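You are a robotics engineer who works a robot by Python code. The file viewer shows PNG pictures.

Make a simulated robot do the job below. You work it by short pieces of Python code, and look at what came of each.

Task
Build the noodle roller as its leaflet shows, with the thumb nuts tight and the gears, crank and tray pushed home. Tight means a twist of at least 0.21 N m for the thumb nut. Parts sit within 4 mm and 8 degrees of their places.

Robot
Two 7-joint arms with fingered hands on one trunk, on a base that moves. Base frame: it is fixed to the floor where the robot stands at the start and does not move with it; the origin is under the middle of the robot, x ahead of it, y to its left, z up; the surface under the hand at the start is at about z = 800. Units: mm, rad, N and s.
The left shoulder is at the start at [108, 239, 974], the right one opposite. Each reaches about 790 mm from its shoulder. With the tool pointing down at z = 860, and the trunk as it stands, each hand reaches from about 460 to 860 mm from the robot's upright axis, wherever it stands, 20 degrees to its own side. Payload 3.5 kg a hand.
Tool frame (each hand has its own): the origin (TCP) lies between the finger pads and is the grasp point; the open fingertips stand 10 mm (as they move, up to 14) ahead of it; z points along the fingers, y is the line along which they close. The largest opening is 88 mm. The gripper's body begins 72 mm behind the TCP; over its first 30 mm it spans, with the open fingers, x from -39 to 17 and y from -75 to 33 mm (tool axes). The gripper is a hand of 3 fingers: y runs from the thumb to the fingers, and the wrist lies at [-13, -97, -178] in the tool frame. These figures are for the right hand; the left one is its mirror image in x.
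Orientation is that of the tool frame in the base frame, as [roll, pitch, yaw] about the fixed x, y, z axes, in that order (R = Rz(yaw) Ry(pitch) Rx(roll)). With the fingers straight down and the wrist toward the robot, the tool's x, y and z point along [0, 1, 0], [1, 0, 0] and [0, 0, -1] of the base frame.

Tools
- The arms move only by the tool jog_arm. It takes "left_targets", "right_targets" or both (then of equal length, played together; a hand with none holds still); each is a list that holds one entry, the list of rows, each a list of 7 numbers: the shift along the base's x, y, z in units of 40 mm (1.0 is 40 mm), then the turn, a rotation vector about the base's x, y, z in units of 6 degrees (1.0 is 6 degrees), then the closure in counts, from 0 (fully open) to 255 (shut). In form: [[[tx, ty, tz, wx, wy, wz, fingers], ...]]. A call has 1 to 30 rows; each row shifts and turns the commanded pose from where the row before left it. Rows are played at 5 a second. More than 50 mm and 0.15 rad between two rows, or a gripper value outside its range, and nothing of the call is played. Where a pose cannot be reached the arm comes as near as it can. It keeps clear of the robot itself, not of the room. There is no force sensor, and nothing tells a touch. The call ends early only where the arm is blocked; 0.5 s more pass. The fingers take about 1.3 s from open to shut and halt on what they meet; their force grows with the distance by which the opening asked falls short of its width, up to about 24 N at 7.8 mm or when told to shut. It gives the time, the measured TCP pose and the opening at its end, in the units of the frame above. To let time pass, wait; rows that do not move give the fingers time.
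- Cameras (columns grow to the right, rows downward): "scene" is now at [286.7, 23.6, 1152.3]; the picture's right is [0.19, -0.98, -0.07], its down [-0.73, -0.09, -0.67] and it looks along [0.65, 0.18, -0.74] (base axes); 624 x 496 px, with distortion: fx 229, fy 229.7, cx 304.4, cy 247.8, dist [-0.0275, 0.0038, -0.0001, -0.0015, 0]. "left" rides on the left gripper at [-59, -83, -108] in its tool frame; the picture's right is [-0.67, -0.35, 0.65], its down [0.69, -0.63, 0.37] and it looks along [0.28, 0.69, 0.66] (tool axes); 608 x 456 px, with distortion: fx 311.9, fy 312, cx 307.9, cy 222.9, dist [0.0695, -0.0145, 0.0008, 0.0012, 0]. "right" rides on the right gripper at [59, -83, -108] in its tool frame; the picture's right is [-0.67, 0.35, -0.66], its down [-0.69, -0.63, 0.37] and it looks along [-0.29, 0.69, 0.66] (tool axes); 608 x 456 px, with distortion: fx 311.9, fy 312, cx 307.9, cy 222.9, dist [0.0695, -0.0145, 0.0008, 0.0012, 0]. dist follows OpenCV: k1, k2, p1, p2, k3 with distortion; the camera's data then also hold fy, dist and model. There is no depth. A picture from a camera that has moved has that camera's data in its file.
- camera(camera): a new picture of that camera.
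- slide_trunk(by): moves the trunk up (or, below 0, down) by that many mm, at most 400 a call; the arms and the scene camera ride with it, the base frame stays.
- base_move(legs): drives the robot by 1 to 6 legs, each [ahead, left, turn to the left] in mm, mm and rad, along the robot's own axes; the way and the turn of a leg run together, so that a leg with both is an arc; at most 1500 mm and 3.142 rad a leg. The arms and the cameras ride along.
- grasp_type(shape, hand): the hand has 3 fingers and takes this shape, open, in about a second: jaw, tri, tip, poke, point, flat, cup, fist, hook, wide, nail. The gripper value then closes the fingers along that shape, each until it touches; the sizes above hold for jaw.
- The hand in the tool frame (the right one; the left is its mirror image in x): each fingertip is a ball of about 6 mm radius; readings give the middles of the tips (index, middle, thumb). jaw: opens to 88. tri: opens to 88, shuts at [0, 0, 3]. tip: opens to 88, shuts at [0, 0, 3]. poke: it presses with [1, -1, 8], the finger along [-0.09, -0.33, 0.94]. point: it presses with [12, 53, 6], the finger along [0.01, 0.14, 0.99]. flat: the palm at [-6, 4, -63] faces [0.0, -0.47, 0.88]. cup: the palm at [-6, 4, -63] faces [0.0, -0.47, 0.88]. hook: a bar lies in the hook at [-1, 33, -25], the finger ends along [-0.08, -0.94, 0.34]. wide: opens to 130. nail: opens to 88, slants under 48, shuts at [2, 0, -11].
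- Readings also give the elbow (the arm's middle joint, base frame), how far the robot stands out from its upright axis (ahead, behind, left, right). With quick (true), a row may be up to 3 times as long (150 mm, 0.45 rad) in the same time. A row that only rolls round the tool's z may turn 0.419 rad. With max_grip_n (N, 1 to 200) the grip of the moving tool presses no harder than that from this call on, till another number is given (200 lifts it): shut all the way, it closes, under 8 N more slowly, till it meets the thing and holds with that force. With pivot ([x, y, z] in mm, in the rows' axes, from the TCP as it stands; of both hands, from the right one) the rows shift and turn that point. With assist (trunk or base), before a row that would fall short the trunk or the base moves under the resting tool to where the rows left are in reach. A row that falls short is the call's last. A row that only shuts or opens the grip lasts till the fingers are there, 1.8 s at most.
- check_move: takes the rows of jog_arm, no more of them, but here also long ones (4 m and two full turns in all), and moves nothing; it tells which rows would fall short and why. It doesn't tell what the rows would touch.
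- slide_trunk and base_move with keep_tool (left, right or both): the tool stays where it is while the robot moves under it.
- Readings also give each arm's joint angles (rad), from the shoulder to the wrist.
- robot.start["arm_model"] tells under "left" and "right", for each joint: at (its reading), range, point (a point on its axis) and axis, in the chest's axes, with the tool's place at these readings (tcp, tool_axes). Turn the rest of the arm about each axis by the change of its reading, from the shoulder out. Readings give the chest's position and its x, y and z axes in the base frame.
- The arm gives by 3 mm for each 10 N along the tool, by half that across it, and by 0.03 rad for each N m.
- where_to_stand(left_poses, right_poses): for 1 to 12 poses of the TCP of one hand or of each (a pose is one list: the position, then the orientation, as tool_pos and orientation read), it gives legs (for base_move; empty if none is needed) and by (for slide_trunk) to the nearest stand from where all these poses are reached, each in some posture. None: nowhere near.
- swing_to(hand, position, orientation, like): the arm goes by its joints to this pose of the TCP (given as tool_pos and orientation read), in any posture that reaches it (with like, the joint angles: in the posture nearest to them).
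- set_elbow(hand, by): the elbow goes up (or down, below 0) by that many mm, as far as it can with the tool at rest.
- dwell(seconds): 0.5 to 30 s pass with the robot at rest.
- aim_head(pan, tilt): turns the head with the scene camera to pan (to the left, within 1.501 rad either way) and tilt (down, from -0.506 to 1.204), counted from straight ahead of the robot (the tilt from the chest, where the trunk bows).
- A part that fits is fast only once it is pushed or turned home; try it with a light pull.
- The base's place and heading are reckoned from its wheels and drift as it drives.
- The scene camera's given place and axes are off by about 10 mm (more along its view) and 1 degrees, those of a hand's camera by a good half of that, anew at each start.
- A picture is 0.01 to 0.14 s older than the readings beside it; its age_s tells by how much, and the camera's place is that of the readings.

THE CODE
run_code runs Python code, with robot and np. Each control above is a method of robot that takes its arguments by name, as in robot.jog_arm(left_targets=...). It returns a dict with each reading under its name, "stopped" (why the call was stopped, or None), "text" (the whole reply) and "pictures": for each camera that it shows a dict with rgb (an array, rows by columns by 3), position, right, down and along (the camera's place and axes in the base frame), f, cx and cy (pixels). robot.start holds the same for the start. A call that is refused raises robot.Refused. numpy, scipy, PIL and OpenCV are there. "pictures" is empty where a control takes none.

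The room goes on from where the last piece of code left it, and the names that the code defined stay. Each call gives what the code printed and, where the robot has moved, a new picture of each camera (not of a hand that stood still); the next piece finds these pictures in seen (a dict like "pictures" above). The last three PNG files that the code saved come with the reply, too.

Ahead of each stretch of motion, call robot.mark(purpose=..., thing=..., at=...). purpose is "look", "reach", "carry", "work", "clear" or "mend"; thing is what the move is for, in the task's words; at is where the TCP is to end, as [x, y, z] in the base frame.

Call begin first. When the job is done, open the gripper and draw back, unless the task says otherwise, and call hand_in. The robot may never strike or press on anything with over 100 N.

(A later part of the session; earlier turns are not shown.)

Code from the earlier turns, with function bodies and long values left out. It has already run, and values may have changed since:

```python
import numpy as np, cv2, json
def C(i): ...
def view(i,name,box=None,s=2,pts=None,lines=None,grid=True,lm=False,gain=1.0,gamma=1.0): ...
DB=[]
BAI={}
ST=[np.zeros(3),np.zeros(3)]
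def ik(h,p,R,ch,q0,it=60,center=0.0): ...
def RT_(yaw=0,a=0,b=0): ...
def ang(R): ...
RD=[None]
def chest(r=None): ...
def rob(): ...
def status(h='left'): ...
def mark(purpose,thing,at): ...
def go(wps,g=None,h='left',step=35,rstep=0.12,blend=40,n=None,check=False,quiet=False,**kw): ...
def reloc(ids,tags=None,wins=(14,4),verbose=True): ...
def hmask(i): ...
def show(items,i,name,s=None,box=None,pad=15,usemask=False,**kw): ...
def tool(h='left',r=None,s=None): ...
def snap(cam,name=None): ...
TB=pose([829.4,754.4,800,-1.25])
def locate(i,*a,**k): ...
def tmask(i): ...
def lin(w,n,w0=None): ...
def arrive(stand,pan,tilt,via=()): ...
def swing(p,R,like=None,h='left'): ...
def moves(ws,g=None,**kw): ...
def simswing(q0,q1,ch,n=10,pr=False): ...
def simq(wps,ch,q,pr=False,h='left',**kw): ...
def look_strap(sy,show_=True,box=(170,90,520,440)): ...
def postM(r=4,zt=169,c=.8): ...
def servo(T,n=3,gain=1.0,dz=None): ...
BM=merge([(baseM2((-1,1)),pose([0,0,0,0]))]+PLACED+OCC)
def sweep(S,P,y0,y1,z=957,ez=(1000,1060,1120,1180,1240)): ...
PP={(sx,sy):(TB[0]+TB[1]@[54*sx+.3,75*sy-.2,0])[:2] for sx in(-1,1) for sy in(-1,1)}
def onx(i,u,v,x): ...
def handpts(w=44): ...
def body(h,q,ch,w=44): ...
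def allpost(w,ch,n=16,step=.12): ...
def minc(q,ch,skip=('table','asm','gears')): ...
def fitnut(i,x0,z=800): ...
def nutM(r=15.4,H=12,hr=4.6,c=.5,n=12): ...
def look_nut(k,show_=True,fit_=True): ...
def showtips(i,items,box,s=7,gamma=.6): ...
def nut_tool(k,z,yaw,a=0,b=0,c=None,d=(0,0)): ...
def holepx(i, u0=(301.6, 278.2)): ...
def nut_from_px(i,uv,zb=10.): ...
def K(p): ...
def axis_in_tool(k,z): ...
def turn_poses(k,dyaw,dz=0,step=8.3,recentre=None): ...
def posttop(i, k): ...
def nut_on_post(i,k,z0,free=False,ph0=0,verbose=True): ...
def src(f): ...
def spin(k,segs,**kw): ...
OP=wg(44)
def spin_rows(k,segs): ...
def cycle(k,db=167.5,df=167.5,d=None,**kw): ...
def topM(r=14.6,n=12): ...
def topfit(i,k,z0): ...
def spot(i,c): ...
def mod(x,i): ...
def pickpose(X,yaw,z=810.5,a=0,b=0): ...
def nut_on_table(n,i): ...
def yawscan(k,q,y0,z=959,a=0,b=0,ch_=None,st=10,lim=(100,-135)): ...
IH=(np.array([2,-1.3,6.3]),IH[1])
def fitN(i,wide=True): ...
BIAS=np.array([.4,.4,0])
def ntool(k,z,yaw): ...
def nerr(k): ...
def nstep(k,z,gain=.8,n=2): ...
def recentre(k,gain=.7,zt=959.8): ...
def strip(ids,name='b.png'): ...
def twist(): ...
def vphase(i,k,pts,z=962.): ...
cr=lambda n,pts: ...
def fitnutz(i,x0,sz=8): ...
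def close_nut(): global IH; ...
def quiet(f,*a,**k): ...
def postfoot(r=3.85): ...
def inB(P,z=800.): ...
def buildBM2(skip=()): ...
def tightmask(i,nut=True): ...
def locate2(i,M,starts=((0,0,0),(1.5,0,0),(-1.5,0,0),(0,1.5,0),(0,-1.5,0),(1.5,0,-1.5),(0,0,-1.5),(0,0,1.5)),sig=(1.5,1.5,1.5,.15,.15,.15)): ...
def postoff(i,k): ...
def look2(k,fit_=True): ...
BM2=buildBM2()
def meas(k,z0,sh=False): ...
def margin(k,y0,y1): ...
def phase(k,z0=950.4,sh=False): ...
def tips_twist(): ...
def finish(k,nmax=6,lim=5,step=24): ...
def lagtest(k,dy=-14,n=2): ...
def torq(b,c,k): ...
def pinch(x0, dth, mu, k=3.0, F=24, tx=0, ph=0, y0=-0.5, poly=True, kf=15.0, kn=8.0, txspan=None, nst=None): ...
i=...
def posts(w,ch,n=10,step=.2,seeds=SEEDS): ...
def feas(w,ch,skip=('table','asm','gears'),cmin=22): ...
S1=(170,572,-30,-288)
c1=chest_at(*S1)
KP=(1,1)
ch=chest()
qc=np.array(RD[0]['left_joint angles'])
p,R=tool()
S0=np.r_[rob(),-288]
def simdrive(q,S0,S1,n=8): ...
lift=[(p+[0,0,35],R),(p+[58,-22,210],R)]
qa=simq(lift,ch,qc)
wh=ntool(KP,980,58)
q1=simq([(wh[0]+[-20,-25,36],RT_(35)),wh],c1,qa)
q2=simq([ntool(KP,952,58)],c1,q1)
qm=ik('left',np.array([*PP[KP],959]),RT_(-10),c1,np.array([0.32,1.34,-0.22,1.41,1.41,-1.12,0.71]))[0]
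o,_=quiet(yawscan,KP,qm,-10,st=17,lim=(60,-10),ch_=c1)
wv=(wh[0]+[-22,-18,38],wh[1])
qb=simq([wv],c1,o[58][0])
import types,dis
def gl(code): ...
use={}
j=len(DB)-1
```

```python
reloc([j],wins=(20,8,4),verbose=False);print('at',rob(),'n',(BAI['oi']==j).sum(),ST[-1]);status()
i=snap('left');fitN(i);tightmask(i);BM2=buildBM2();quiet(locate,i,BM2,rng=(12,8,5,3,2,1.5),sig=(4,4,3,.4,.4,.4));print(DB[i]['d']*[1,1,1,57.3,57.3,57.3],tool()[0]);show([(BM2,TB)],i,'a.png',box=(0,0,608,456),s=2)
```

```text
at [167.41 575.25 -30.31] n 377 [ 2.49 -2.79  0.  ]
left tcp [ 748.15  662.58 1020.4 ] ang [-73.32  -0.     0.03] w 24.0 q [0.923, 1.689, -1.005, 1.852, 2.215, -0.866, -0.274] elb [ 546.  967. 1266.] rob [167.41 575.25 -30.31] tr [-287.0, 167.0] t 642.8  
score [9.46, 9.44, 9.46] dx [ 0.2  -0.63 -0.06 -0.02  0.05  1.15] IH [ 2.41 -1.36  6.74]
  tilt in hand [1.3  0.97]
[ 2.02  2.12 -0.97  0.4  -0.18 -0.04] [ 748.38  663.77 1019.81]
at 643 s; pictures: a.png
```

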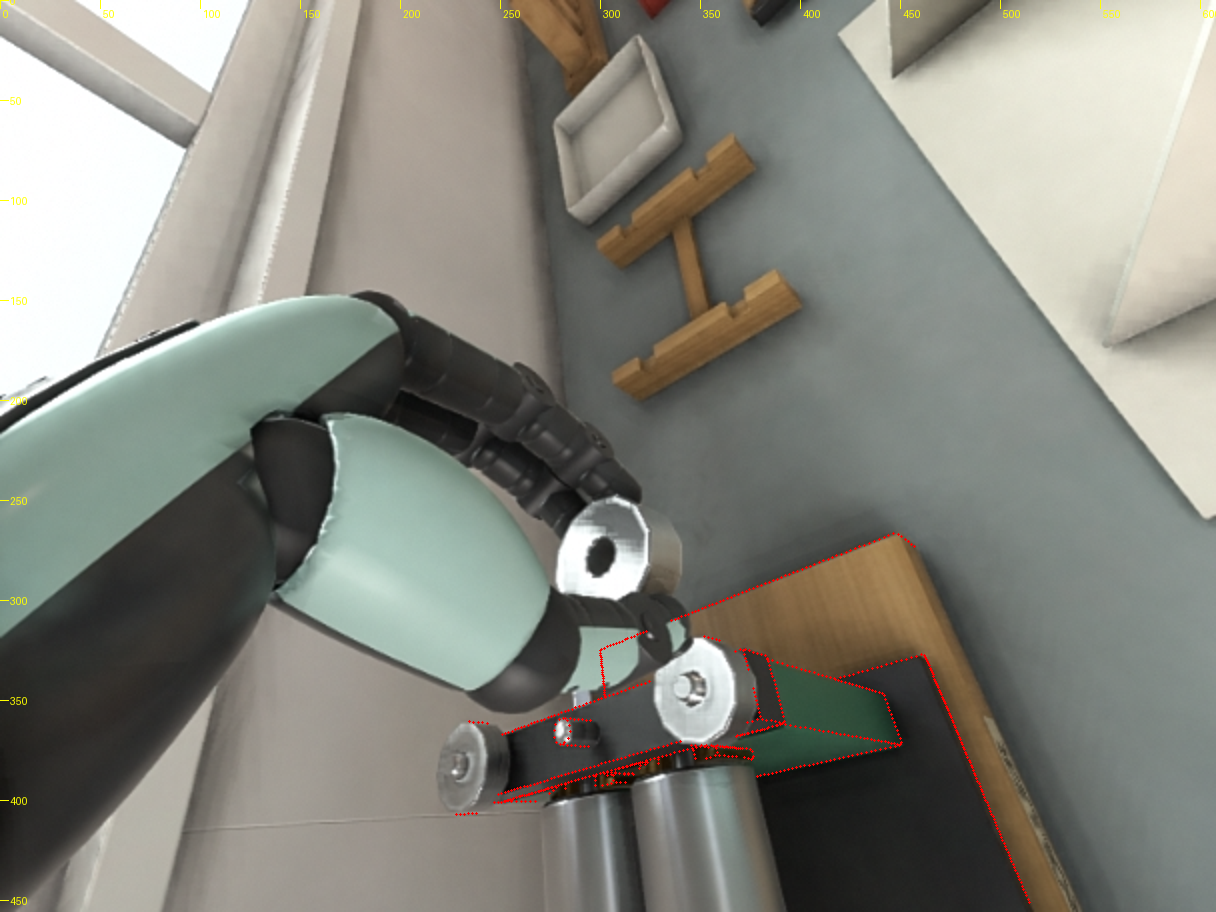

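```python
ch=chest();qa=np.array(RD[0]['left_joint angles'])
wh=ntool(KP,980,57);wv=(wh[0]+[-18,-14,46],wh[1]);qb,e=ik('left',*wv,ch,np.array([0.72,1.21,-0.38,1.46,1.53,-2.37,2.49]),it=60);cl=simswing(qa,qb,ch,n=16);print(qb,cl);assert min(cl.values())>24
q2=simq([wh,ntool(KP,952,57)],ch,qb);o=yawscan(KP,q2,57,st=14,lim=(72,-90))
swing(*wv,like=qb)
wh=ntool(KP,980,57);go([(wh[0]+[-2,-2,16],wh[1]),wh],step=18,blend=8)
i,e=look2(KP);show([(BM2,TB)],i,'b.png',box=(200,100,608,456),s=3)
```

```text
[ 0.73  1.22 -0.37  1.43  1.51 -2.35  2.44] {'leaf': 108, 'wall': 65, 'sill': 62, 'table': 196, 'guard': 169, 'rib': 194, 'asm': 31, 'gears': 208}
  err 0.0 margin 0.54 j6 {'wall': 47, 'sill': 34, 'asm': 2} end [ 0.67  1.13 -0.41  1.29  1.25 -2.05  2.25] elb [ 578.  899. 1123.]
   -83 [ 0.95  1.08 -0.23  0.33  2.18 -1.91 -1.01] m 0.29 j4 {'wall': 43} [ 609.  856. 1164.]
   -69 [ 0.66  1.16 -0.17  0.76  2.16 -1.64 -0.72] m 0.70 j5 {} [ 575.  910. 1136.]
   -55 [ 0.5   1.22 -0.15  0.98  2.05 -1.4  -0.47] m 0.81 j5 {} [ 554.  938. 1132.]
   -41 [ 0.4   1.27 -0.16  1.16  1.89 -1.2  -0.17] m 0.98 j5 {'wall': 39} [ 539.  958. 1136.]
   -27 [ 0.34  1.32 -0.2   1.29  1.68 -1.08  0.2 ] m 1.18 j5 {'wall': 35} [ 531.  969. 1144.]
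   -13 [ 0.33  1.35 -0.24  1.38  1.46 -1.08  0.63] m 1.13 j4 {'wall': 34} [ 529.  972. 1150.]
   1 [ 0.36  1.34 -0.27  1.44  1.3  -1.2   1.03] m 1.07 j4 {'wall': 35} [ 532.  969. 1149.]
   15 [ 0.42  1.31 -0.31  1.47  1.21 -1.39  1.39] m 1.05 j4 {'wall': 35} [ 540.  959. 1144.]
   29 [ 0.49  1.27 -0.35  1.45  1.19 -1.61  1.7 ] m 1.06 j4 {'wall': 37} [ 551.  944. 1137.]
   43 [ 0.57  1.21 -0.38  1.39  1.21 -1.84  1.99] m 1.01 j7 {'wall': 42} [ 563.  925. 1130.]
   57 [ 0.66  1.14 -0.41  1.3   1.26 -2.06  2.26] m 0.74 j7 {'sill': 37} [ 576.  902. 1124.]
   71 [ 0.75  1.06 -0.42  1.17  1.32 -2.26  2.53] m 0.47 j7 {'wall': 41, 'sill': 18} [ 589.  875. 1120.]
left tcp [ 871.3   812.07 1032.4 ] ang [57.02 -0.06  0.21] w 24.1 q [0.731, 1.253, -0.393, 1.464, 1.552, -2.346, 2.464] elb [ 582.  912. 1159.] rob [167.49 575.13 -30.31] tr [-287.0, 167.0] t 645.8  
left tcp [888.5 829.3 986.9] ang [57.02  0.11 -0.26] w 22.3 q [0.689, 1.196, -0.408, 1.346, 1.347, -2.131, 2.299] elb [ 583.  908. 1138.] rob [167.49 575.13 -30.31] tr [-287.0, 167.0] t 647.0  
score [7.51, 7.52, 7.57] dx [-0.28  0.16  0.02 -1.56 -0.23 -1.46] IH [ 2.1  -1.27  6.71]
  tilt in hand [0.14 0.05]
pic 293 d [-1.38 -1.46 -0.31] post off [0.13 0.24 4.01] err [  0.82   1.78 981.67] err vs post [0.69 1.54] [[-4.2, 15.5, 2.3], [10.7, 17.3, 3.1], [0.8, -18.5, 2.7]] [300.91 278.3 ]
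at 647 s; pictures: scene, left, a.png, b.png
```

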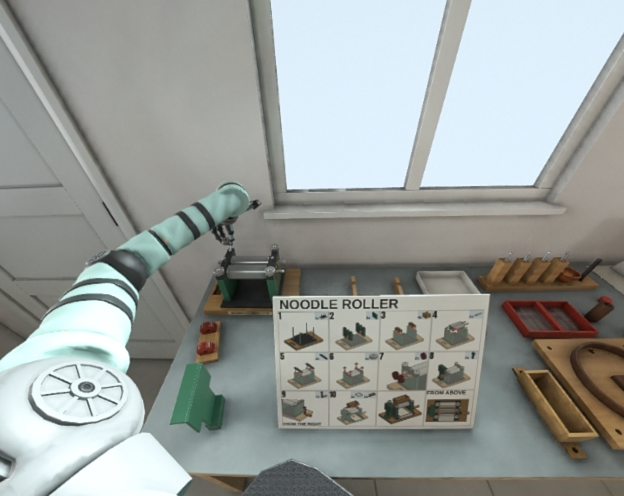

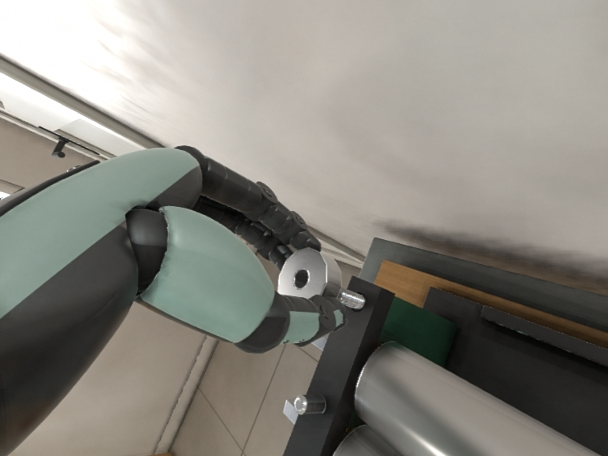

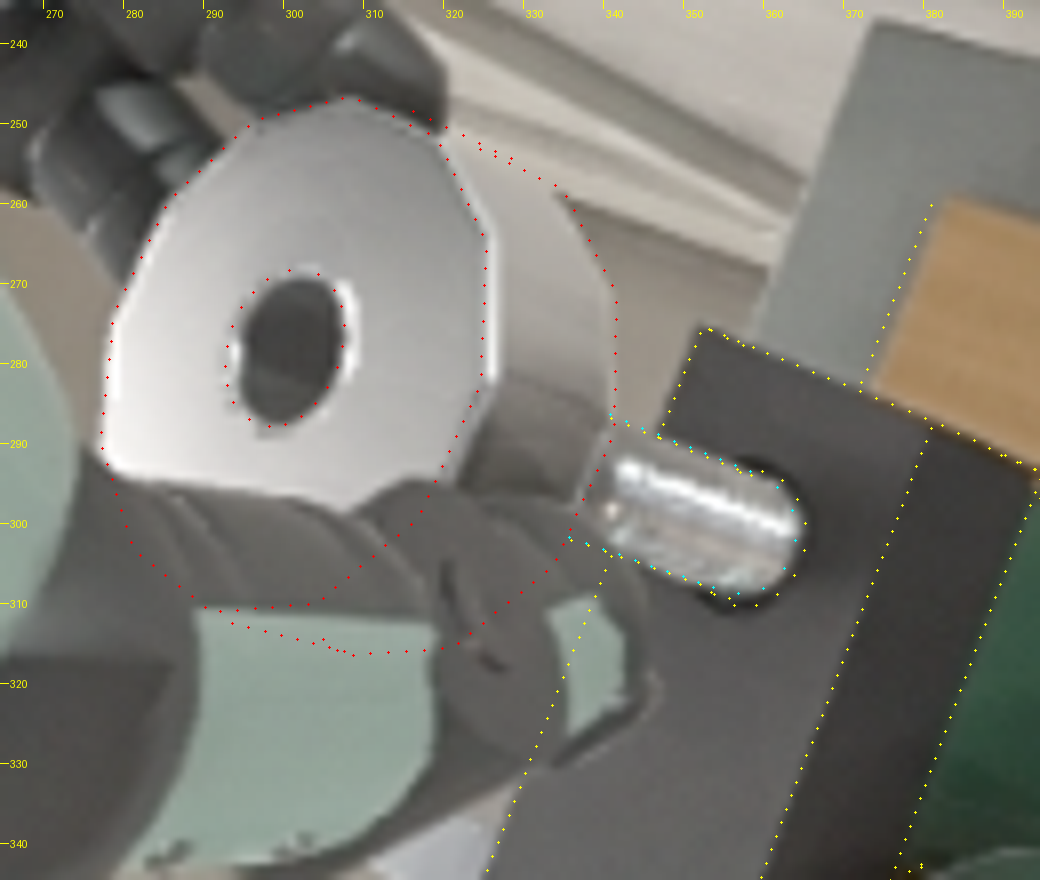

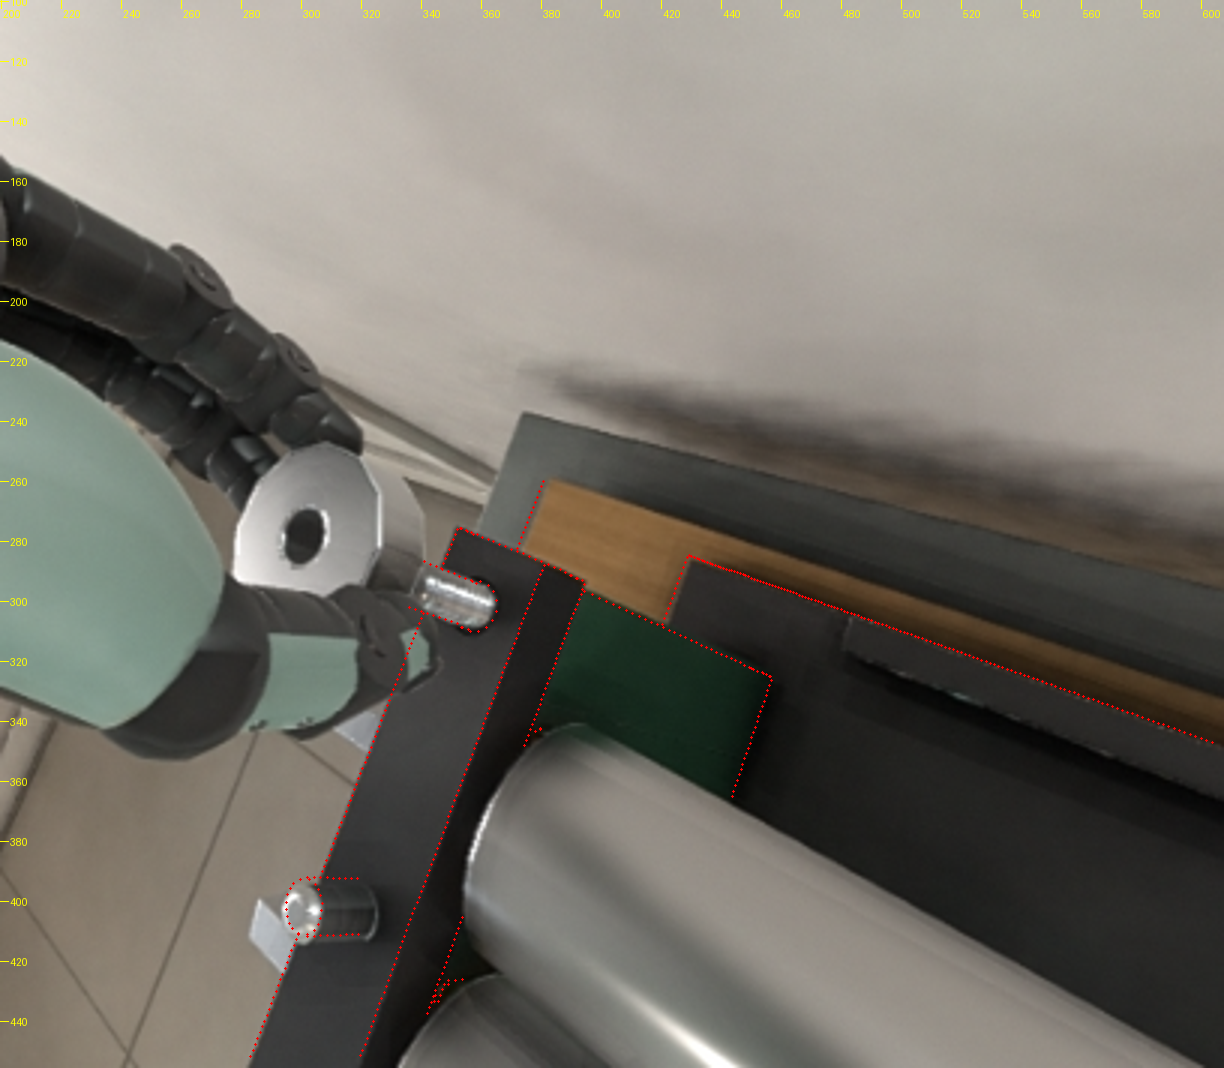

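```python
nstep(KP,974,.7,3)
i,e=look2(KP)
```

```text
left tcp [887.93 826.56 978.9 ] ang [57.02 -0.   -0.26] w 21.7 q [0.682, 1.185, -0.415, 1.344, 1.333, -2.117, 2.302] elb [ 584.  908. 1136.] rob [167.49 575.13 -30.31] tr [-287.0, 167.0] t 648.1  
score [7.98, 7.96, 7.72] dx [ 0.19 -0.18 -0.04  1.65 -0.36 -0.44] IH [ 2.36 -1.27  6.75]
  tilt in hand [-0.42 -0.01]
pic 294 d [-1.11 -1.03 -0.64] post off [0.19 0.34 4.  ] err [ -0.03  -0.43 974.03] err vs post [-0.22 -0.77] [[-5.0, 14.9, 2.9], [10.5, 16.3, 1.4], [0.8, -17.0, 2.3]] [300.72 277.75]
at 648 s; pictures: scene, left, a.png
```

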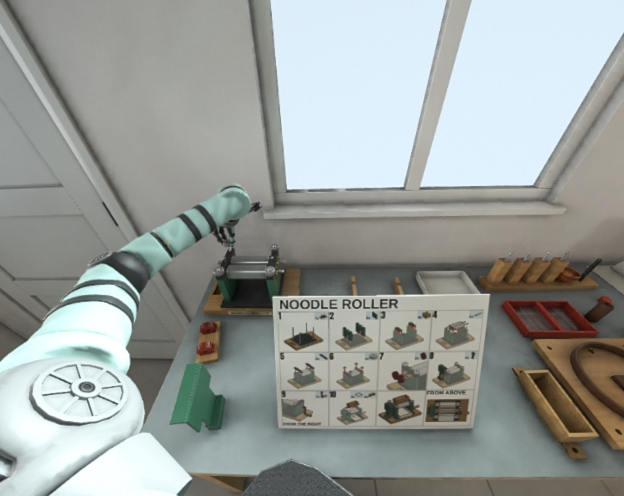

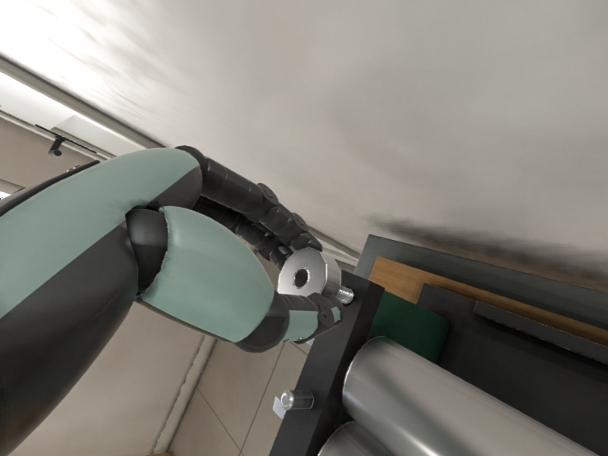

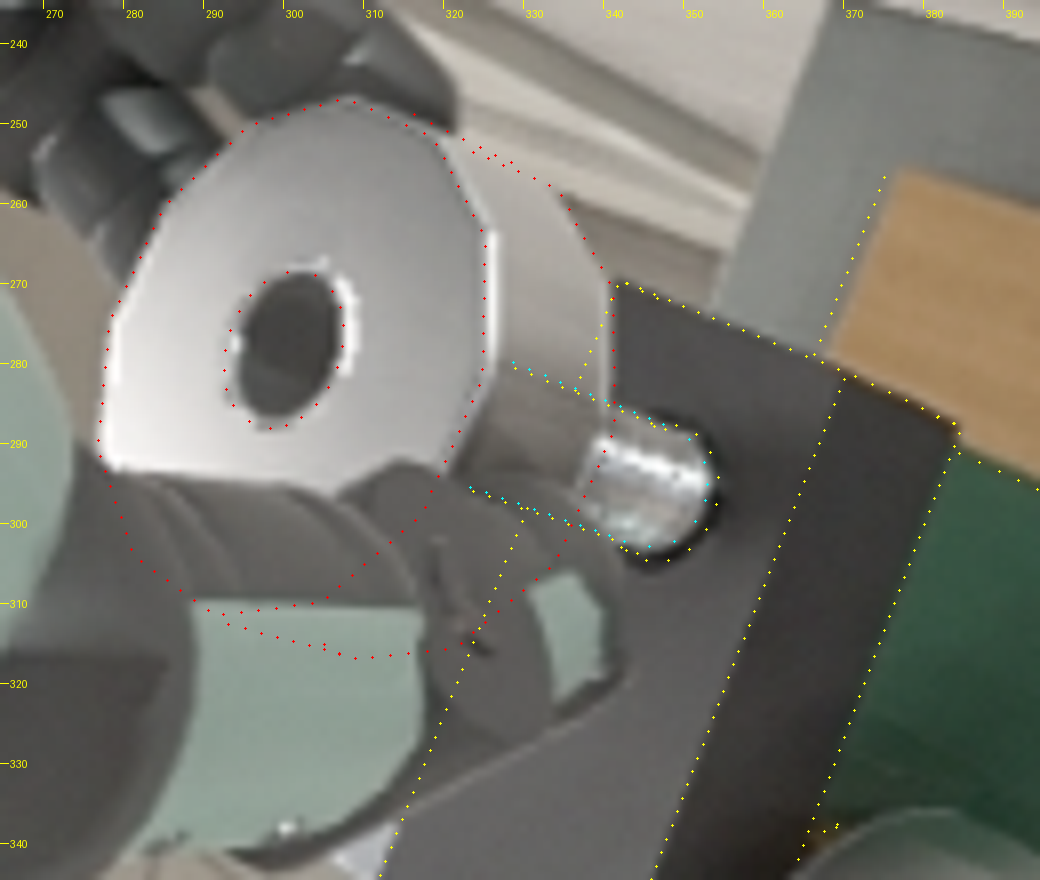

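```python
h0=holepx(i)[0];p,R=tool();moves(lin((p+[.1,.35,-7],R),3));status()
i=snap('left');tightmask(i);quiet(locate2,i,BM2);e=nerr(KP);h=holepx(i)[0];print(e,h,RD[0]['left_fingertips'])
if np.linalg.norm(h-h0)<1.8 and e[2]<968.5:
    nstep(KP,954.4,0,5)
    i=snap('left');tightmask(i);quiet(locate2,i,BM2);print(nerr(KP),holepx(i)[0],RD[0]['left_fingertips'])
view(i,'a.png',box=(250,220,370,340),s=6,gamma=.7)
qc=np.array(RD[0]['left_joint angles']);o=yawscan(KP,qc,57,st=8,lim=(70,-95))
```

```text
left tcp [887.12 826.63 972.8 ] ang [57.02 -0.   -0.26] w 19.6 q [0.675, 1.178, -0.419, 1.34, 1.318, -2.1, 2.299] elb [ 576.  906. 1132.] rob [167.49 575.13 -30.31] tr [-287.0, 167.0] t 649.0  
[  0.44   0.24 966.03] [301.48 277.92] [[-5.2, 14.2, 2.8], [9.0, 15.1, 3.2], [0.8, -18.0, 1.6]]
left tcp [887.4  826.47 962.7 ] ang [57.02  0.17 -0.49] w 19.6 q [0.665, 1.169, -0.426, 1.332, 1.292, -2.072, 2.292] elb [ 574.  906. 1130.] rob [167.49 575.13 -30.31] tr [-287.0, 167.0] t 650.2  
[ -0.26  -0.06 957.28] [301.46 277.54] [[-5.2, 14.2, 2.8], [9.0, 15.1, 3.2], [-0.9, -18.5, 2.4]]
   -79 [ 0.83  1.11 -0.2   0.51  2.2  -1.83 -0.9 ] m 0.48 j4 {} [ 596.  879. 1150.]
   -71 [ 0.69  1.16 -0.18  0.72  2.17 -1.68 -0.75] m 0.68 j4 {} [ 579.  905. 1138.]
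   -63 [ 0.58  1.19 -0.16  0.86  2.12 -1.53 -0.62] m 0.74 j5 {} [ 565.  924. 1133.]
   -55 [ 0.5   1.22 -0.16  0.99  2.05 -1.39 -0.47] m 0.81 j5 {} [ 554.  939. 1133.]
   -47 [ 0.44  1.26 -0.16  1.09  1.97 -1.27 -0.31] m 0.89 j5 {'wall': 42} [ 544.  951. 1135.]
   -39 [ 0.39  1.29 -0.18  1.18  1.87 -1.17 -0.13] m 1.00 j5 {'wall': 38} [ 537.  960. 1139.]
   -31 [ 0.36  1.32 -0.2   1.25  1.75 -1.09  0.09] m 1.11 j5 {'wall': 36} [ 532.  967. 1144.]
   -23 [ 0.34  1.34 -0.23  1.32  1.62 -1.06  0.32] m 1.19 j4 {'wall': 35} [ 530.  971. 1149.]
   -15 [ 0.34  1.36 -0.25  1.37  1.5  -1.06  0.57] m 1.14 j4 {'wall': 34} [ 529.  973. 1152.]
   -7 [ 0.35  1.36 -0.27  1.41  1.39 -1.11  0.81] m 1.10 j4 {'wall': 34} [ 530.  972. 1153.]
   1 [ 0.37  1.36 -0.29  1.44  1.3  -1.19  1.04] m 1.07 j4 {'wall': 35} [ 533.  969. 1152.]
   9 [ 0.4   1.34 -0.31  1.46  1.24 -1.29  1.25] m 1.05 j4 {'wall': 35} [ 537.  965. 1150.]
   17 [ 0.43  1.32 -0.34  1.47  1.21 -1.41  1.44] m 1.05 j4 {'wall': 35} [ 542.  958. 1147.]
   25 [ 0.48  1.29 -0.36  1.46  1.2  -1.54  1.62] m 1.06 j4 {'wall': 36} [ 548.  950. 1143.]
   33 [ 0.52  1.26 -0.38  1.44  1.2  -1.66  1.79] m 1.08 j4 {'wall': 39} [ 555.  940. 1139.]
   41 [ 0.57  1.23 -0.41  1.41  1.21 -1.79  1.96] m 1.04 j7 {'wall': 41} [ 562.  929. 1135.]
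   49 [ 0.62  1.19 -0.42  1.36  1.24 -1.92  2.12] m 0.89 j7 {} [ 569.  917. 1131.]
   57 [ 0.67  1.15 -0.43  1.3   1.27 -2.05  2.27] m 0.73 j7 {'sill': 37} [ 577.  903. 1128.]
   65 [ 0.72  1.11 -0.44  1.23  1.31 -2.16  2.42] m 0.58 j7 {'sill': 25} [ 584.  889. 1125.]
at 650 s; pictures: scene, left, a.png
```

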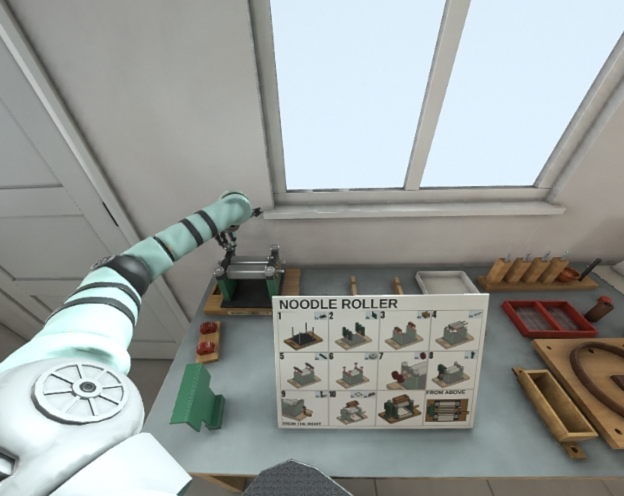

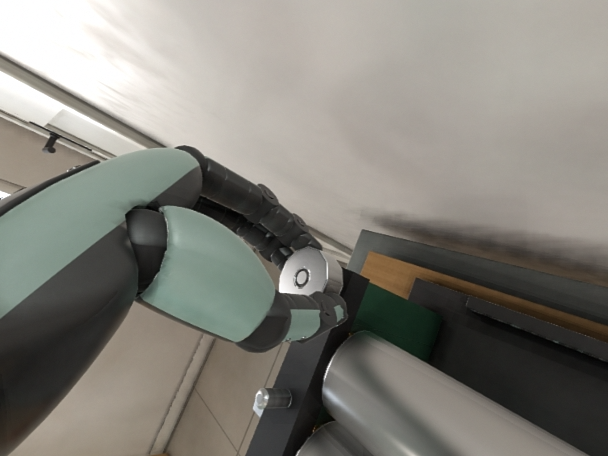

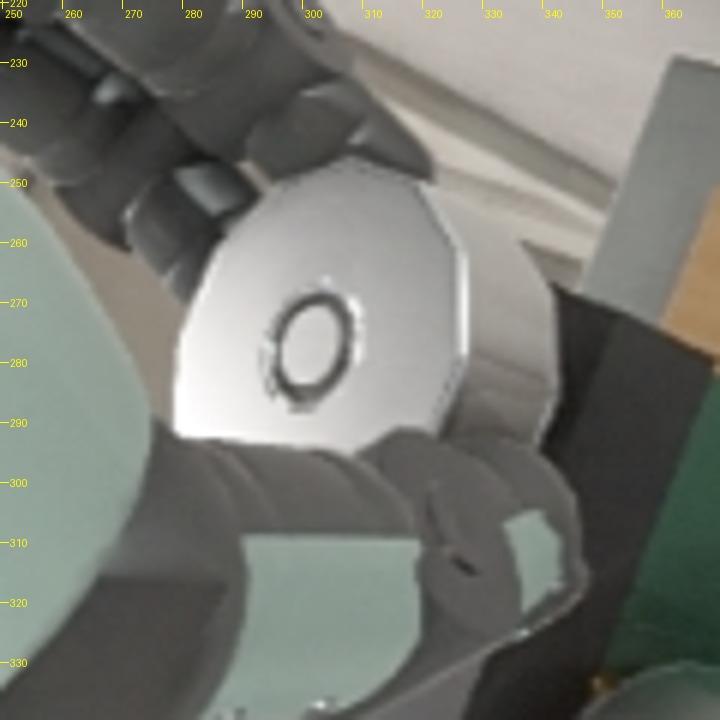

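```python
mark('work','thumb nut',[*PP[KP],959])
PIVT=IH[0]+BIAS;PIVT[2]=0;print(PIVT)
r=spin(KP,[(-134,255,7),(0,OP,1)],max_grip_n=9);tot=134
zz,i=meas(KP,955,True);PIVT=np.array([.8,-.6,0]);first=i
for n in range(4):
    d=recentre(KP);d=d if np.linalg.norm(d)>1.5 else None
    m=margin(KP,-77,63)
    if m[0]<.08 or m[1]<7: print('margin',m);break
    r=cycle(KP,140,140,d=d);tot+=140;zz,i=meas(KP,zz-.45,n==3);print('   tot',tot,'d',d,'m %.2f'%m[0])
```

```text
[ 2.76 -0.87  0.  ]
left tcp [882.53 826.16 962.  ] ang [-76.82   0.17  -0.15] w 43.0 q [0.696, 1.161, -0.162, 0.712, 2.22, -1.768, -0.798] elb [ 582.  901. 1139.] rob [167.49 575.13 -30.31] tr [-287.0, 167.0] t 653.0  
  nut z 955.15 ph 2.5 [0.3  0.26] sc 6.9 axis [2.71 0.59] tcp [882.53 827.96 960.45] pic 297 d [ 0.55  0.73 -0.14]
left tcp [883.46 827.19 959.8 ] ang [-76.82   0.17  -0.15] w 43.4 q [0.712, 1.166, -0.201, 0.689, 2.241, -1.754, -0.819] elb [ 583.  900. 1141.] rob [167.49 575.13 -30.31] tr [-287.0, 167.0] t 658.4  
  nut z 954.44 ph 25.5 [0.2  0.15] sc 6.6 axis [1.58 0.19] tcp [883.73 827.83 959.84] pic 298 d [ 0.45  0.69 -1.1 ]
   tot 274 d [ 1.49 -0.51 -0.46] m 0.56
left tcp [883.11 827.47 959.7 ] ang [-77.05  -0.     0.03] w 42.9 q [0.728, 1.173, -0.237, 0.675, 2.264, -1.752, -0.826] elb [ 586.  900. 1142.] rob [167.49 575.13 -30.31] tr [-287.0, 167.0] t 663.5  
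  nut z 953.48 ph 23.7 [ 0.09 -0.01] sc 6.4 axis [ 1.36 -0.72] tcp [884.15 826.99 958.27] pic 299 d [1.   2.69 0.4 ]
   tot 414 d None m 0.56
left tcp [882.81 827.02 959.7 ] ang [-76.88   0.06  -0.15] w 43.2 q [0.724, 1.187, -0.272, 0.688, 2.293, -1.728, -0.831] elb [ 587.  906. 1143.] rob [167.49 575.13 -30.31] tr [-287.0, 167.0] t 669.0  
  nut z 953.46 ph 4.3 [0.18 0.14] sc 6.0 axis [ 1.79 -0.5 ] tcp [883.69 827.12 959.21] pic 300 d [0.09 0.83 0.29]
   tot 554 d None m 0.56
left tcp [883.32 827.02 960.  ] ang [-76.88   0.06  -0.21] w 44.5 q [0.728, 1.199, -0.304, 0.688, 2.32, -1.719, -0.838] elb [ 588.  907. 1146.] rob [167.49 575.13 -30.31] tr [-287.0, 167.0] t 674.2  
  nut z 953.13 ph 1.3 [0.14 0.15] sc 5.8 axis [1.92 0.36] tcp [883.37 827.93 960.09] pic 301 d [0.59 1.85 0.69]
   tot 694 d None m 0.56
at 674 s; pictures: scene, left, a.png
```

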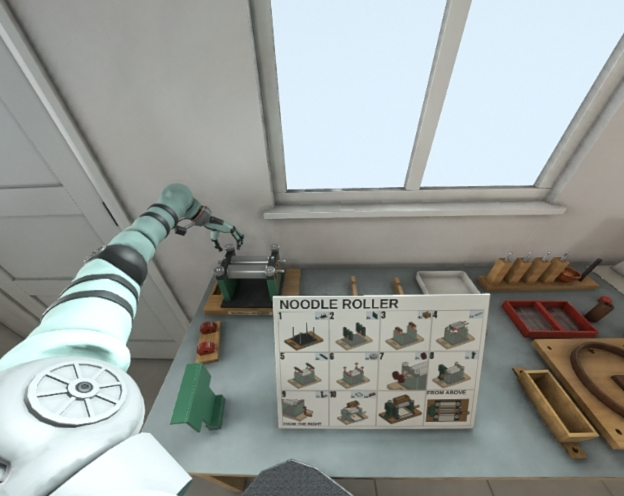

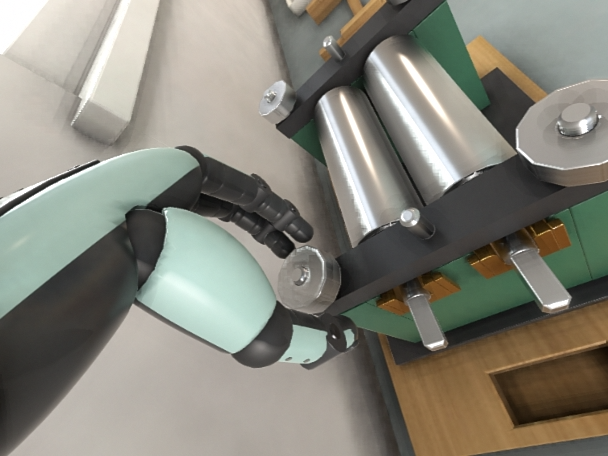

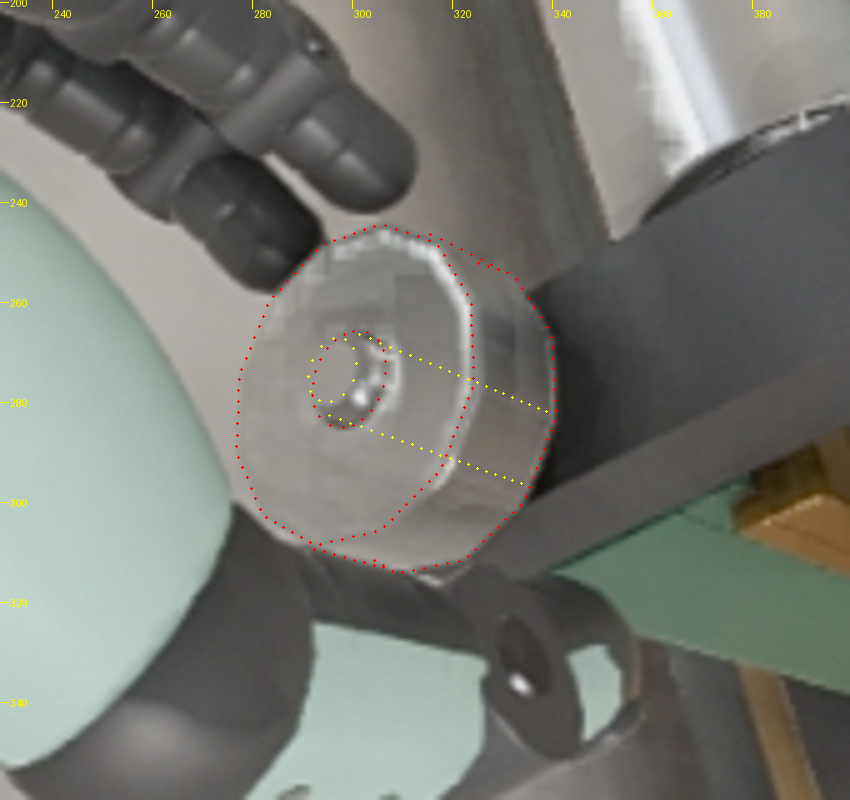

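```python
for n in range(6):
    d=recentre(KP);d=d if np.linalg.norm(d)>1.5 else None
    m=margin(KP,-77,63)
    if m[0]<.08 or m[1]<7: print('margin',m);break
    r=cycle(KP,140,140,d=d);tot+=140;zz,i=meas(KP,zz-.45,n==5);print('   tot',tot,'d',d,'m %.2f'%m[0])
strip(list(range(first+1,i+1)))
```

```text
left tcp [883.84 826.09 959.6 ] ang [-77.05   0.29  -0.26] w 42.5 q [0.733, 1.203, -0.328, 0.682, 2.334, -1.705, -0.853] elb [ 587.  903. 1148.] rob [167.49 575.13 -30.31] tr [-287.0, 167.0] t 679.7  
  nut z 952.57 ph 12.8 [0.11 0.13] sc 6.4 axis [ 1.19 -0.02] tcp [884.16 827.72 959.13] pic 302 d [0.27 1.12 0.15]
   tot 834 d None m 0.56
left tcp [883.92 825.97 959.9 ] ang [-77.05   0.    -0.21] w 43.2 q [0.738, 1.215, -0.368, 0.684, 2.363, -1.691, -0.86] elb [ 587.  907. 1153.] rob [167.49 575.13 -30.31] tr [-287.0, 167.0] t 685.1  
  nut z 952.10 ph 3.8 [0.16 0.16] sc 5.9 axis [2.11 0.1 ] tcp [883.24 827.63 959.33] pic 303 d [0.16 1.49 0.02]
   tot 974 d None m 0.55
left tcp [883.98 826.27 959.8 ] ang [-76.93  -0.11  -0.21] w 42.2 q [0.745, 1.223, -0.408, 0.682, 2.388, -1.676, -0.871] elb [ 588.  910. 1156.] rob [167.49 575.13 -30.31] tr [-287.0, 167.0] t 690.1  
  nut z 951.89 ph 5.8 [0.25 0.24] sc 5.9 axis [1.72 0.21] tcp [883.6  827.82 959.34] pic 304 d [-0.04  1.57  0.17]
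   tot 1114 d None m 0.52
left tcp [882.67 826.34 961.3 ] ang [-77.16   0.11   0.03] w 42.2 q [0.756, 1.225, -0.433, 0.672, 2.398, -1.672, -0.881] elb [ 586.  904. 1157.] rob [167.49 575.13 -30.31] tr [-287.0, 167.0] t 695.6  
  nut z 951.41 ph 15.9 [0.21 0.21] sc 5.8 axis [1.3  0.08] tcp [884.03 827.79 960.12] pic 305 d [0.16 0.4  0.03]
   tot 1254 d None m 0.49
left tcp [881.5  826.58 960.1 ] ang [-76.99  -0.06  -0.15] w 43.3 q [0.757, 1.236, -0.463, 0.675, 2.426, -1.658, -0.888] elb [ 588.  906. 1158.] rob [167.49 575.13 -30.31] tr [-287.0, 167.0] t 700.8  
  nut z 950.75 ph 7.0 [0.13 0.16] sc 5.8 axis [1.94 0.73] tcp [883.27 828.28 959.53] pic 306 d [-0.25  1.16 -0.64]
   tot 1394 d None m 0.48
left tcp [883.27 825.8  959.4 ] ang [-77.11  -0.06  -0.03] w 42.6 q [0.763, 1.248, -0.496, 0.688, 2.449, -1.646, -0.888] elb [ 585.  909. 1160.] rob [167.49 575.13 -30.31] tr [-287.0, 167.0] t 705.9  
  nut z 950.56 ph 26.6 [0.22 0.23] sc 5.7 axis [ 2.29 -0.47] tcp [883.18 827.04 959.74] pic 307 d [ 1.14 -0.67 -0.77]
   tot 1534 d None m 0.45
at 706 s; pictures: scene, a.png, b.png
```

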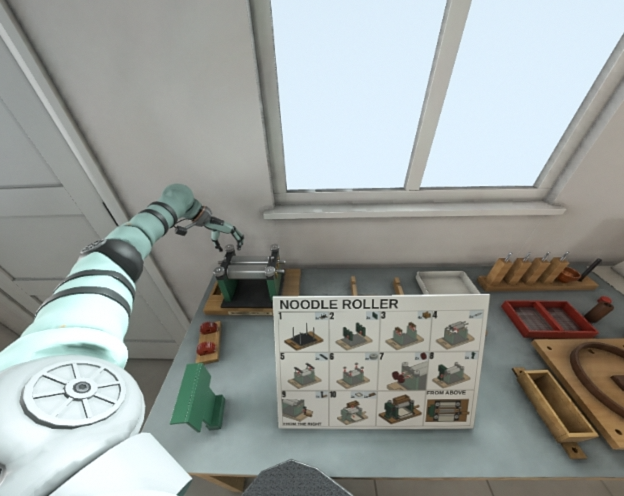

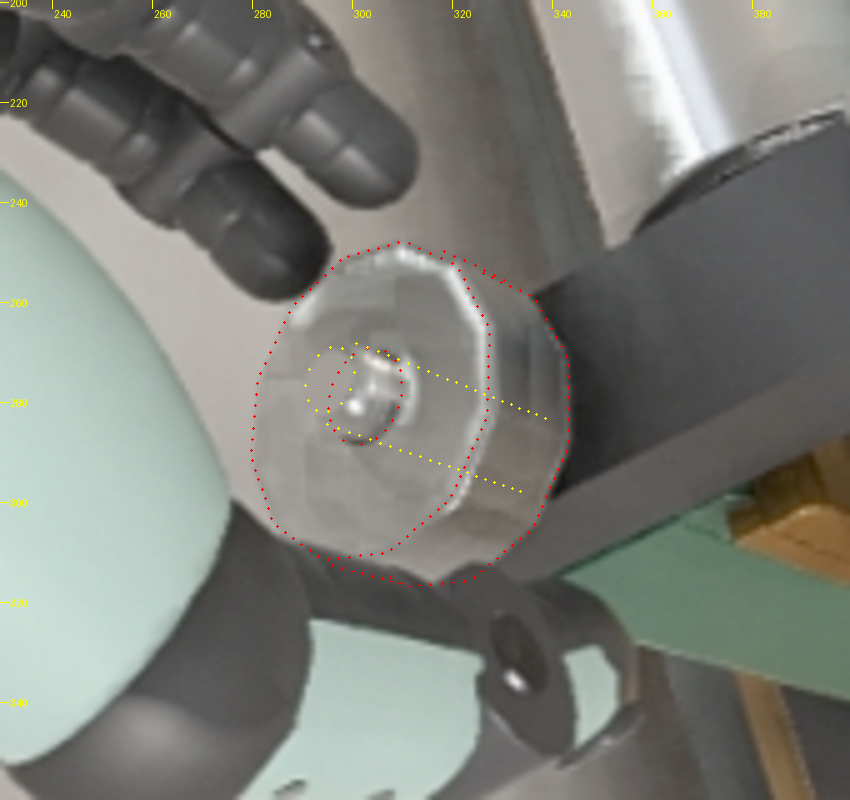

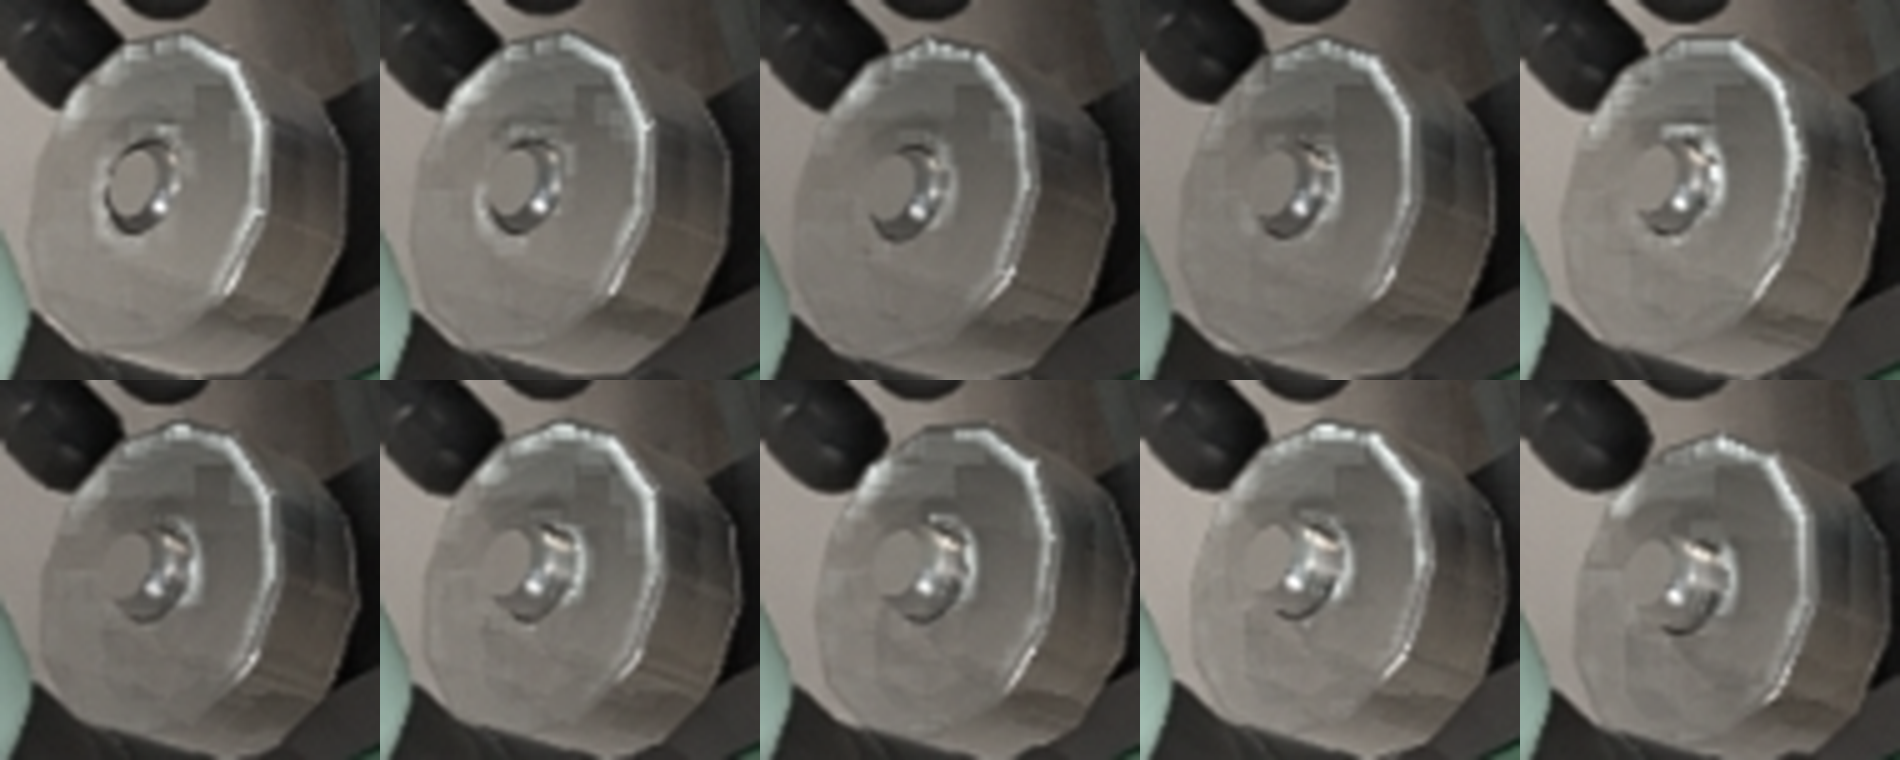

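```python
PIVT=np.array([0,-.5,0]);d=recentre(KP,.75,959.5);print(d)
r=spin(KP,[(8,OP,1,d),(132,OP,6)]);i=phase(KP)
r=spin(KP,[(0,255,1),(-72,255,4)],max_grip_n=200);i=phase(KP);print('   twist %.1f'%tips_twist(),RD[0]['left_fingertips'])
if tips_twist()<5:
    r=spin(KP,[(-68,255,4)]);i=phase(KP);print('   twist %.1f'%tips_twist(),RD[0]['left_fingertips'])
```

```text
[ 1.68  0.36 -0.18]
left tcp [884.03 826.97 959.4 ] ang [62.64 -0.11 -0.21] w 42.7 q [0.908, 1.323, -0.93, 1.309, 1.506, -1.908, 2.457] elb [ 590.  907. 1188.] rob [167.49 575.13 -30.31] tr [-287.0, 167.0] t 707.8  
  pic 308 sc 7.8 ph 27.8 [-0.29  0.46] axis [0.82 0.73 2.15] yaw 62.6 d [-0.06 -1.2   1.34]
left tcp [883.56 826.66 959.  ] ang [-9.21  0.29 -0.26] w 21.2 q [0.628, 1.607, -0.845, 1.461, 1.51, -0.791, 0.817] elb [ 540.  972. 1226.] rob [167.39 575.15 -30.31] tr [-287.0, 167.0] t 709.8  
  pic 309 sc 5.0 ph 26.8 [0.22 0.76] axis [0.93 0.21 2.34] yaw -9.3 d [-1.6  -0.3   0.05]
   twist 5.0 [[-2.6, 17.2, 3.5], [9.4, 15.8, 2.4], [-3.8, -17.7, 1.7]]
at 710 s; pictures: scene, left
```

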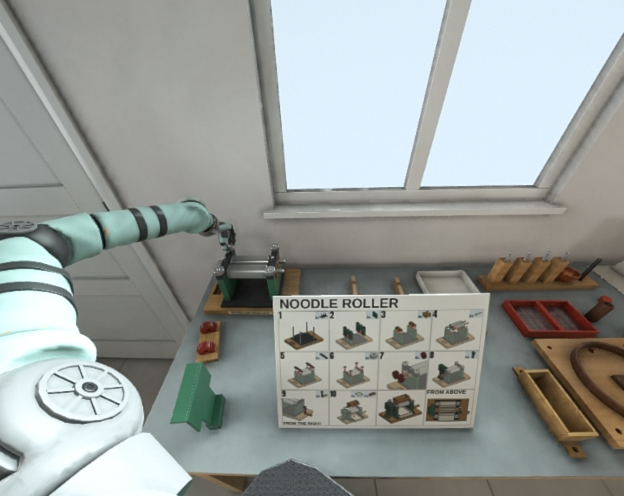

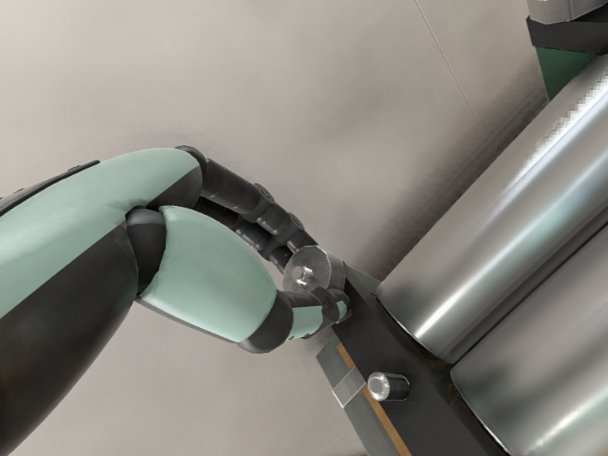

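```python
ids=[308,309]
for n in range(2):
    r=spin(KP,[(-34,255,3)]);i=phase(KP);ids.append(i);print('   twist %.1f'%tips_twist(),RD[0]['left_fingertips'])
    if RD[0]['left_fingertips'][2][0]<-7: break
r=spin(KP,[(0,OP,1)]);ids.append(phase(KP));strip(ids)
```

```text
left tcp [884.01 826.87 959.2 ] ang [-43.19   0.52  -0.26] w 20.8 q [0.545, 1.504, -0.646, 1.194, 2.204, -0.922, -0.346] elb [ 547.  967. 1194.] rob [167.39 575.15 -30.31] tr [-287.0, 167.0] t 710.9  
<string>:15: RuntimeWarning: invalid value encountered in sqrt
Traceback (most recent call last):
  File "code296", line 3, in <module>
    r=spin(KP,[(-34,255,3)]);i=phase(KP);ids.append(i);print('   twist %.1f'%tips_twist(),RD[0]['left_fingertips'])
                               ~~~~~^^^^
  File "code269", line 2, in phase
    i=snap('left');DB[i]['mask']=np.maximum(hmask(i),tmask(i));quiet(locate,i,buildBM2(skip=(k,)),rng=(5,3,2,1.5,1.5));s,x,c,M_=topfit(i,k,z0)
                                                               ~~~~~^^^^^^^^^^^^^^^^^^^^^^^^^^^^^^^^^^^^^^^^^^^^^^^^^^
  File "code256", line 4, in quiet
    with contextlib.redirect_stdout(b): r=f(*a,**k)
                                          ~^^^^^^^^
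ValueError: cannot convert float NaN to integer
at 711 s; pictures: scene, left
```

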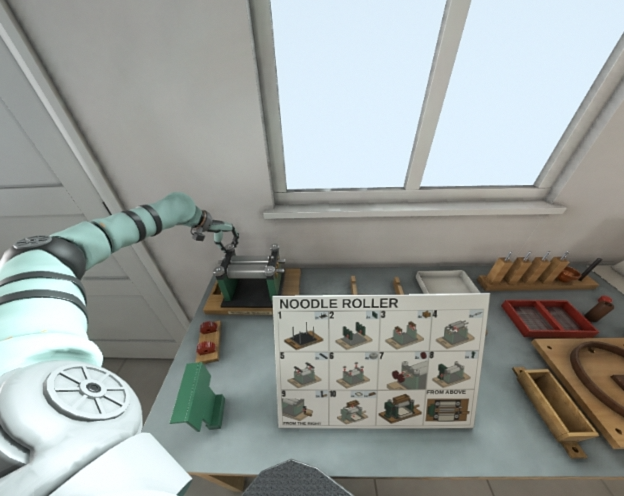

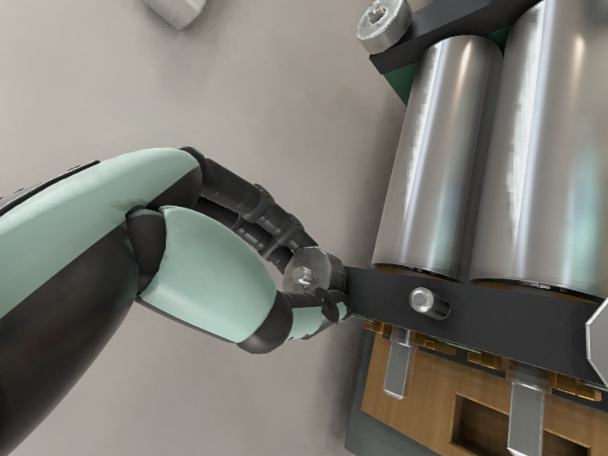

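```python
def phase(k,z0=950.4,sh=False):
    i=snap('left');DB[i]['mask']=np.maximum(hmask(i),tmask(i));quiet(locate,i,BM,rng=(5,3,2,1.5,1.5));s,x,c,M_=topfit(i,k,z0)
    print('  pic',i,'sc %.1f'%s,'ph %.1f'%(x[2]%30),x[:2],'axis',axis_in_tool(k,958),'yaw %.1f'%ang(tool()[1])[0],'d',DB[i]['d'][:3])
    if sh: show([M_],i,'a.png',box=(250,210,370,340),s=6,gamma=.7)
    return i
ids.append(phase(KP));print('   twist %.1f'%tips_twist(),RD[0]['left_fingertips'])
if RD[0]['left_fingertips'][2][0]>-7:
    r=spin(KP,[(-34,255,3)]);ids.append(phase(KP));print('   twist %.1f'%tips_twist(),RD[0]['left_fingertips'])
r=spin(KP,[(0,OP,1)]);ids.append(phase(KP));strip(ids)
```

```text
pic 311 sc 5.3 ph 23.2 [0.62 0.8 ] axis [ 0.42 -0.31  2.05] yaw -43.0 d [-0.43  0.84  0.11]
   twist 5.0 [[-2.6, 17.2, 3.5], [9.4, 15.8, 2.4], [-3.8, -17.7, 1.7]]
left tcp [885.9 827.6 958.1] ang [-77.05  -0.17  -0.49] w 20.1 q [0.798, 1.246, -0.546, 0.641, 2.485, -1.644, -0.92] elb [ 588.  905. 1162.] rob [167.39 575.15 -30.31] tr [-287.0, 167.0] t 712.0  
  pic 312 sc 6.5 ph 23.7 [-0.53  0.63] axis [-0.94 -0.15  0.25] yaw -77.2 d [ 0.67  1.33 -0.39]
   twist -1.5 [[-2.6, 17.2, 3.5], [9.0, 14.9, 3.7], [2.5, -18.0, 2.1]]
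left tcp [885.74 827.33 958.3 ] ang [-77.11  -0.06  -0.32] w 43.8 q [0.796, 1.25, -0.546, 0.649, 2.485, -1.646, -0.915] elb [ 588.  905. 1162.] rob [167.49 575.13 -30.31] tr [-287.0, 167.0] t 713.3  
  pic 313 sc 5.8 ph 25.1 [-0.    0.52] axis [-0.86  0.12  1.25] yaw -77.3 d [0.82 1.34 0.  ]
at 713 s; pictures: scene, left, b.png
```

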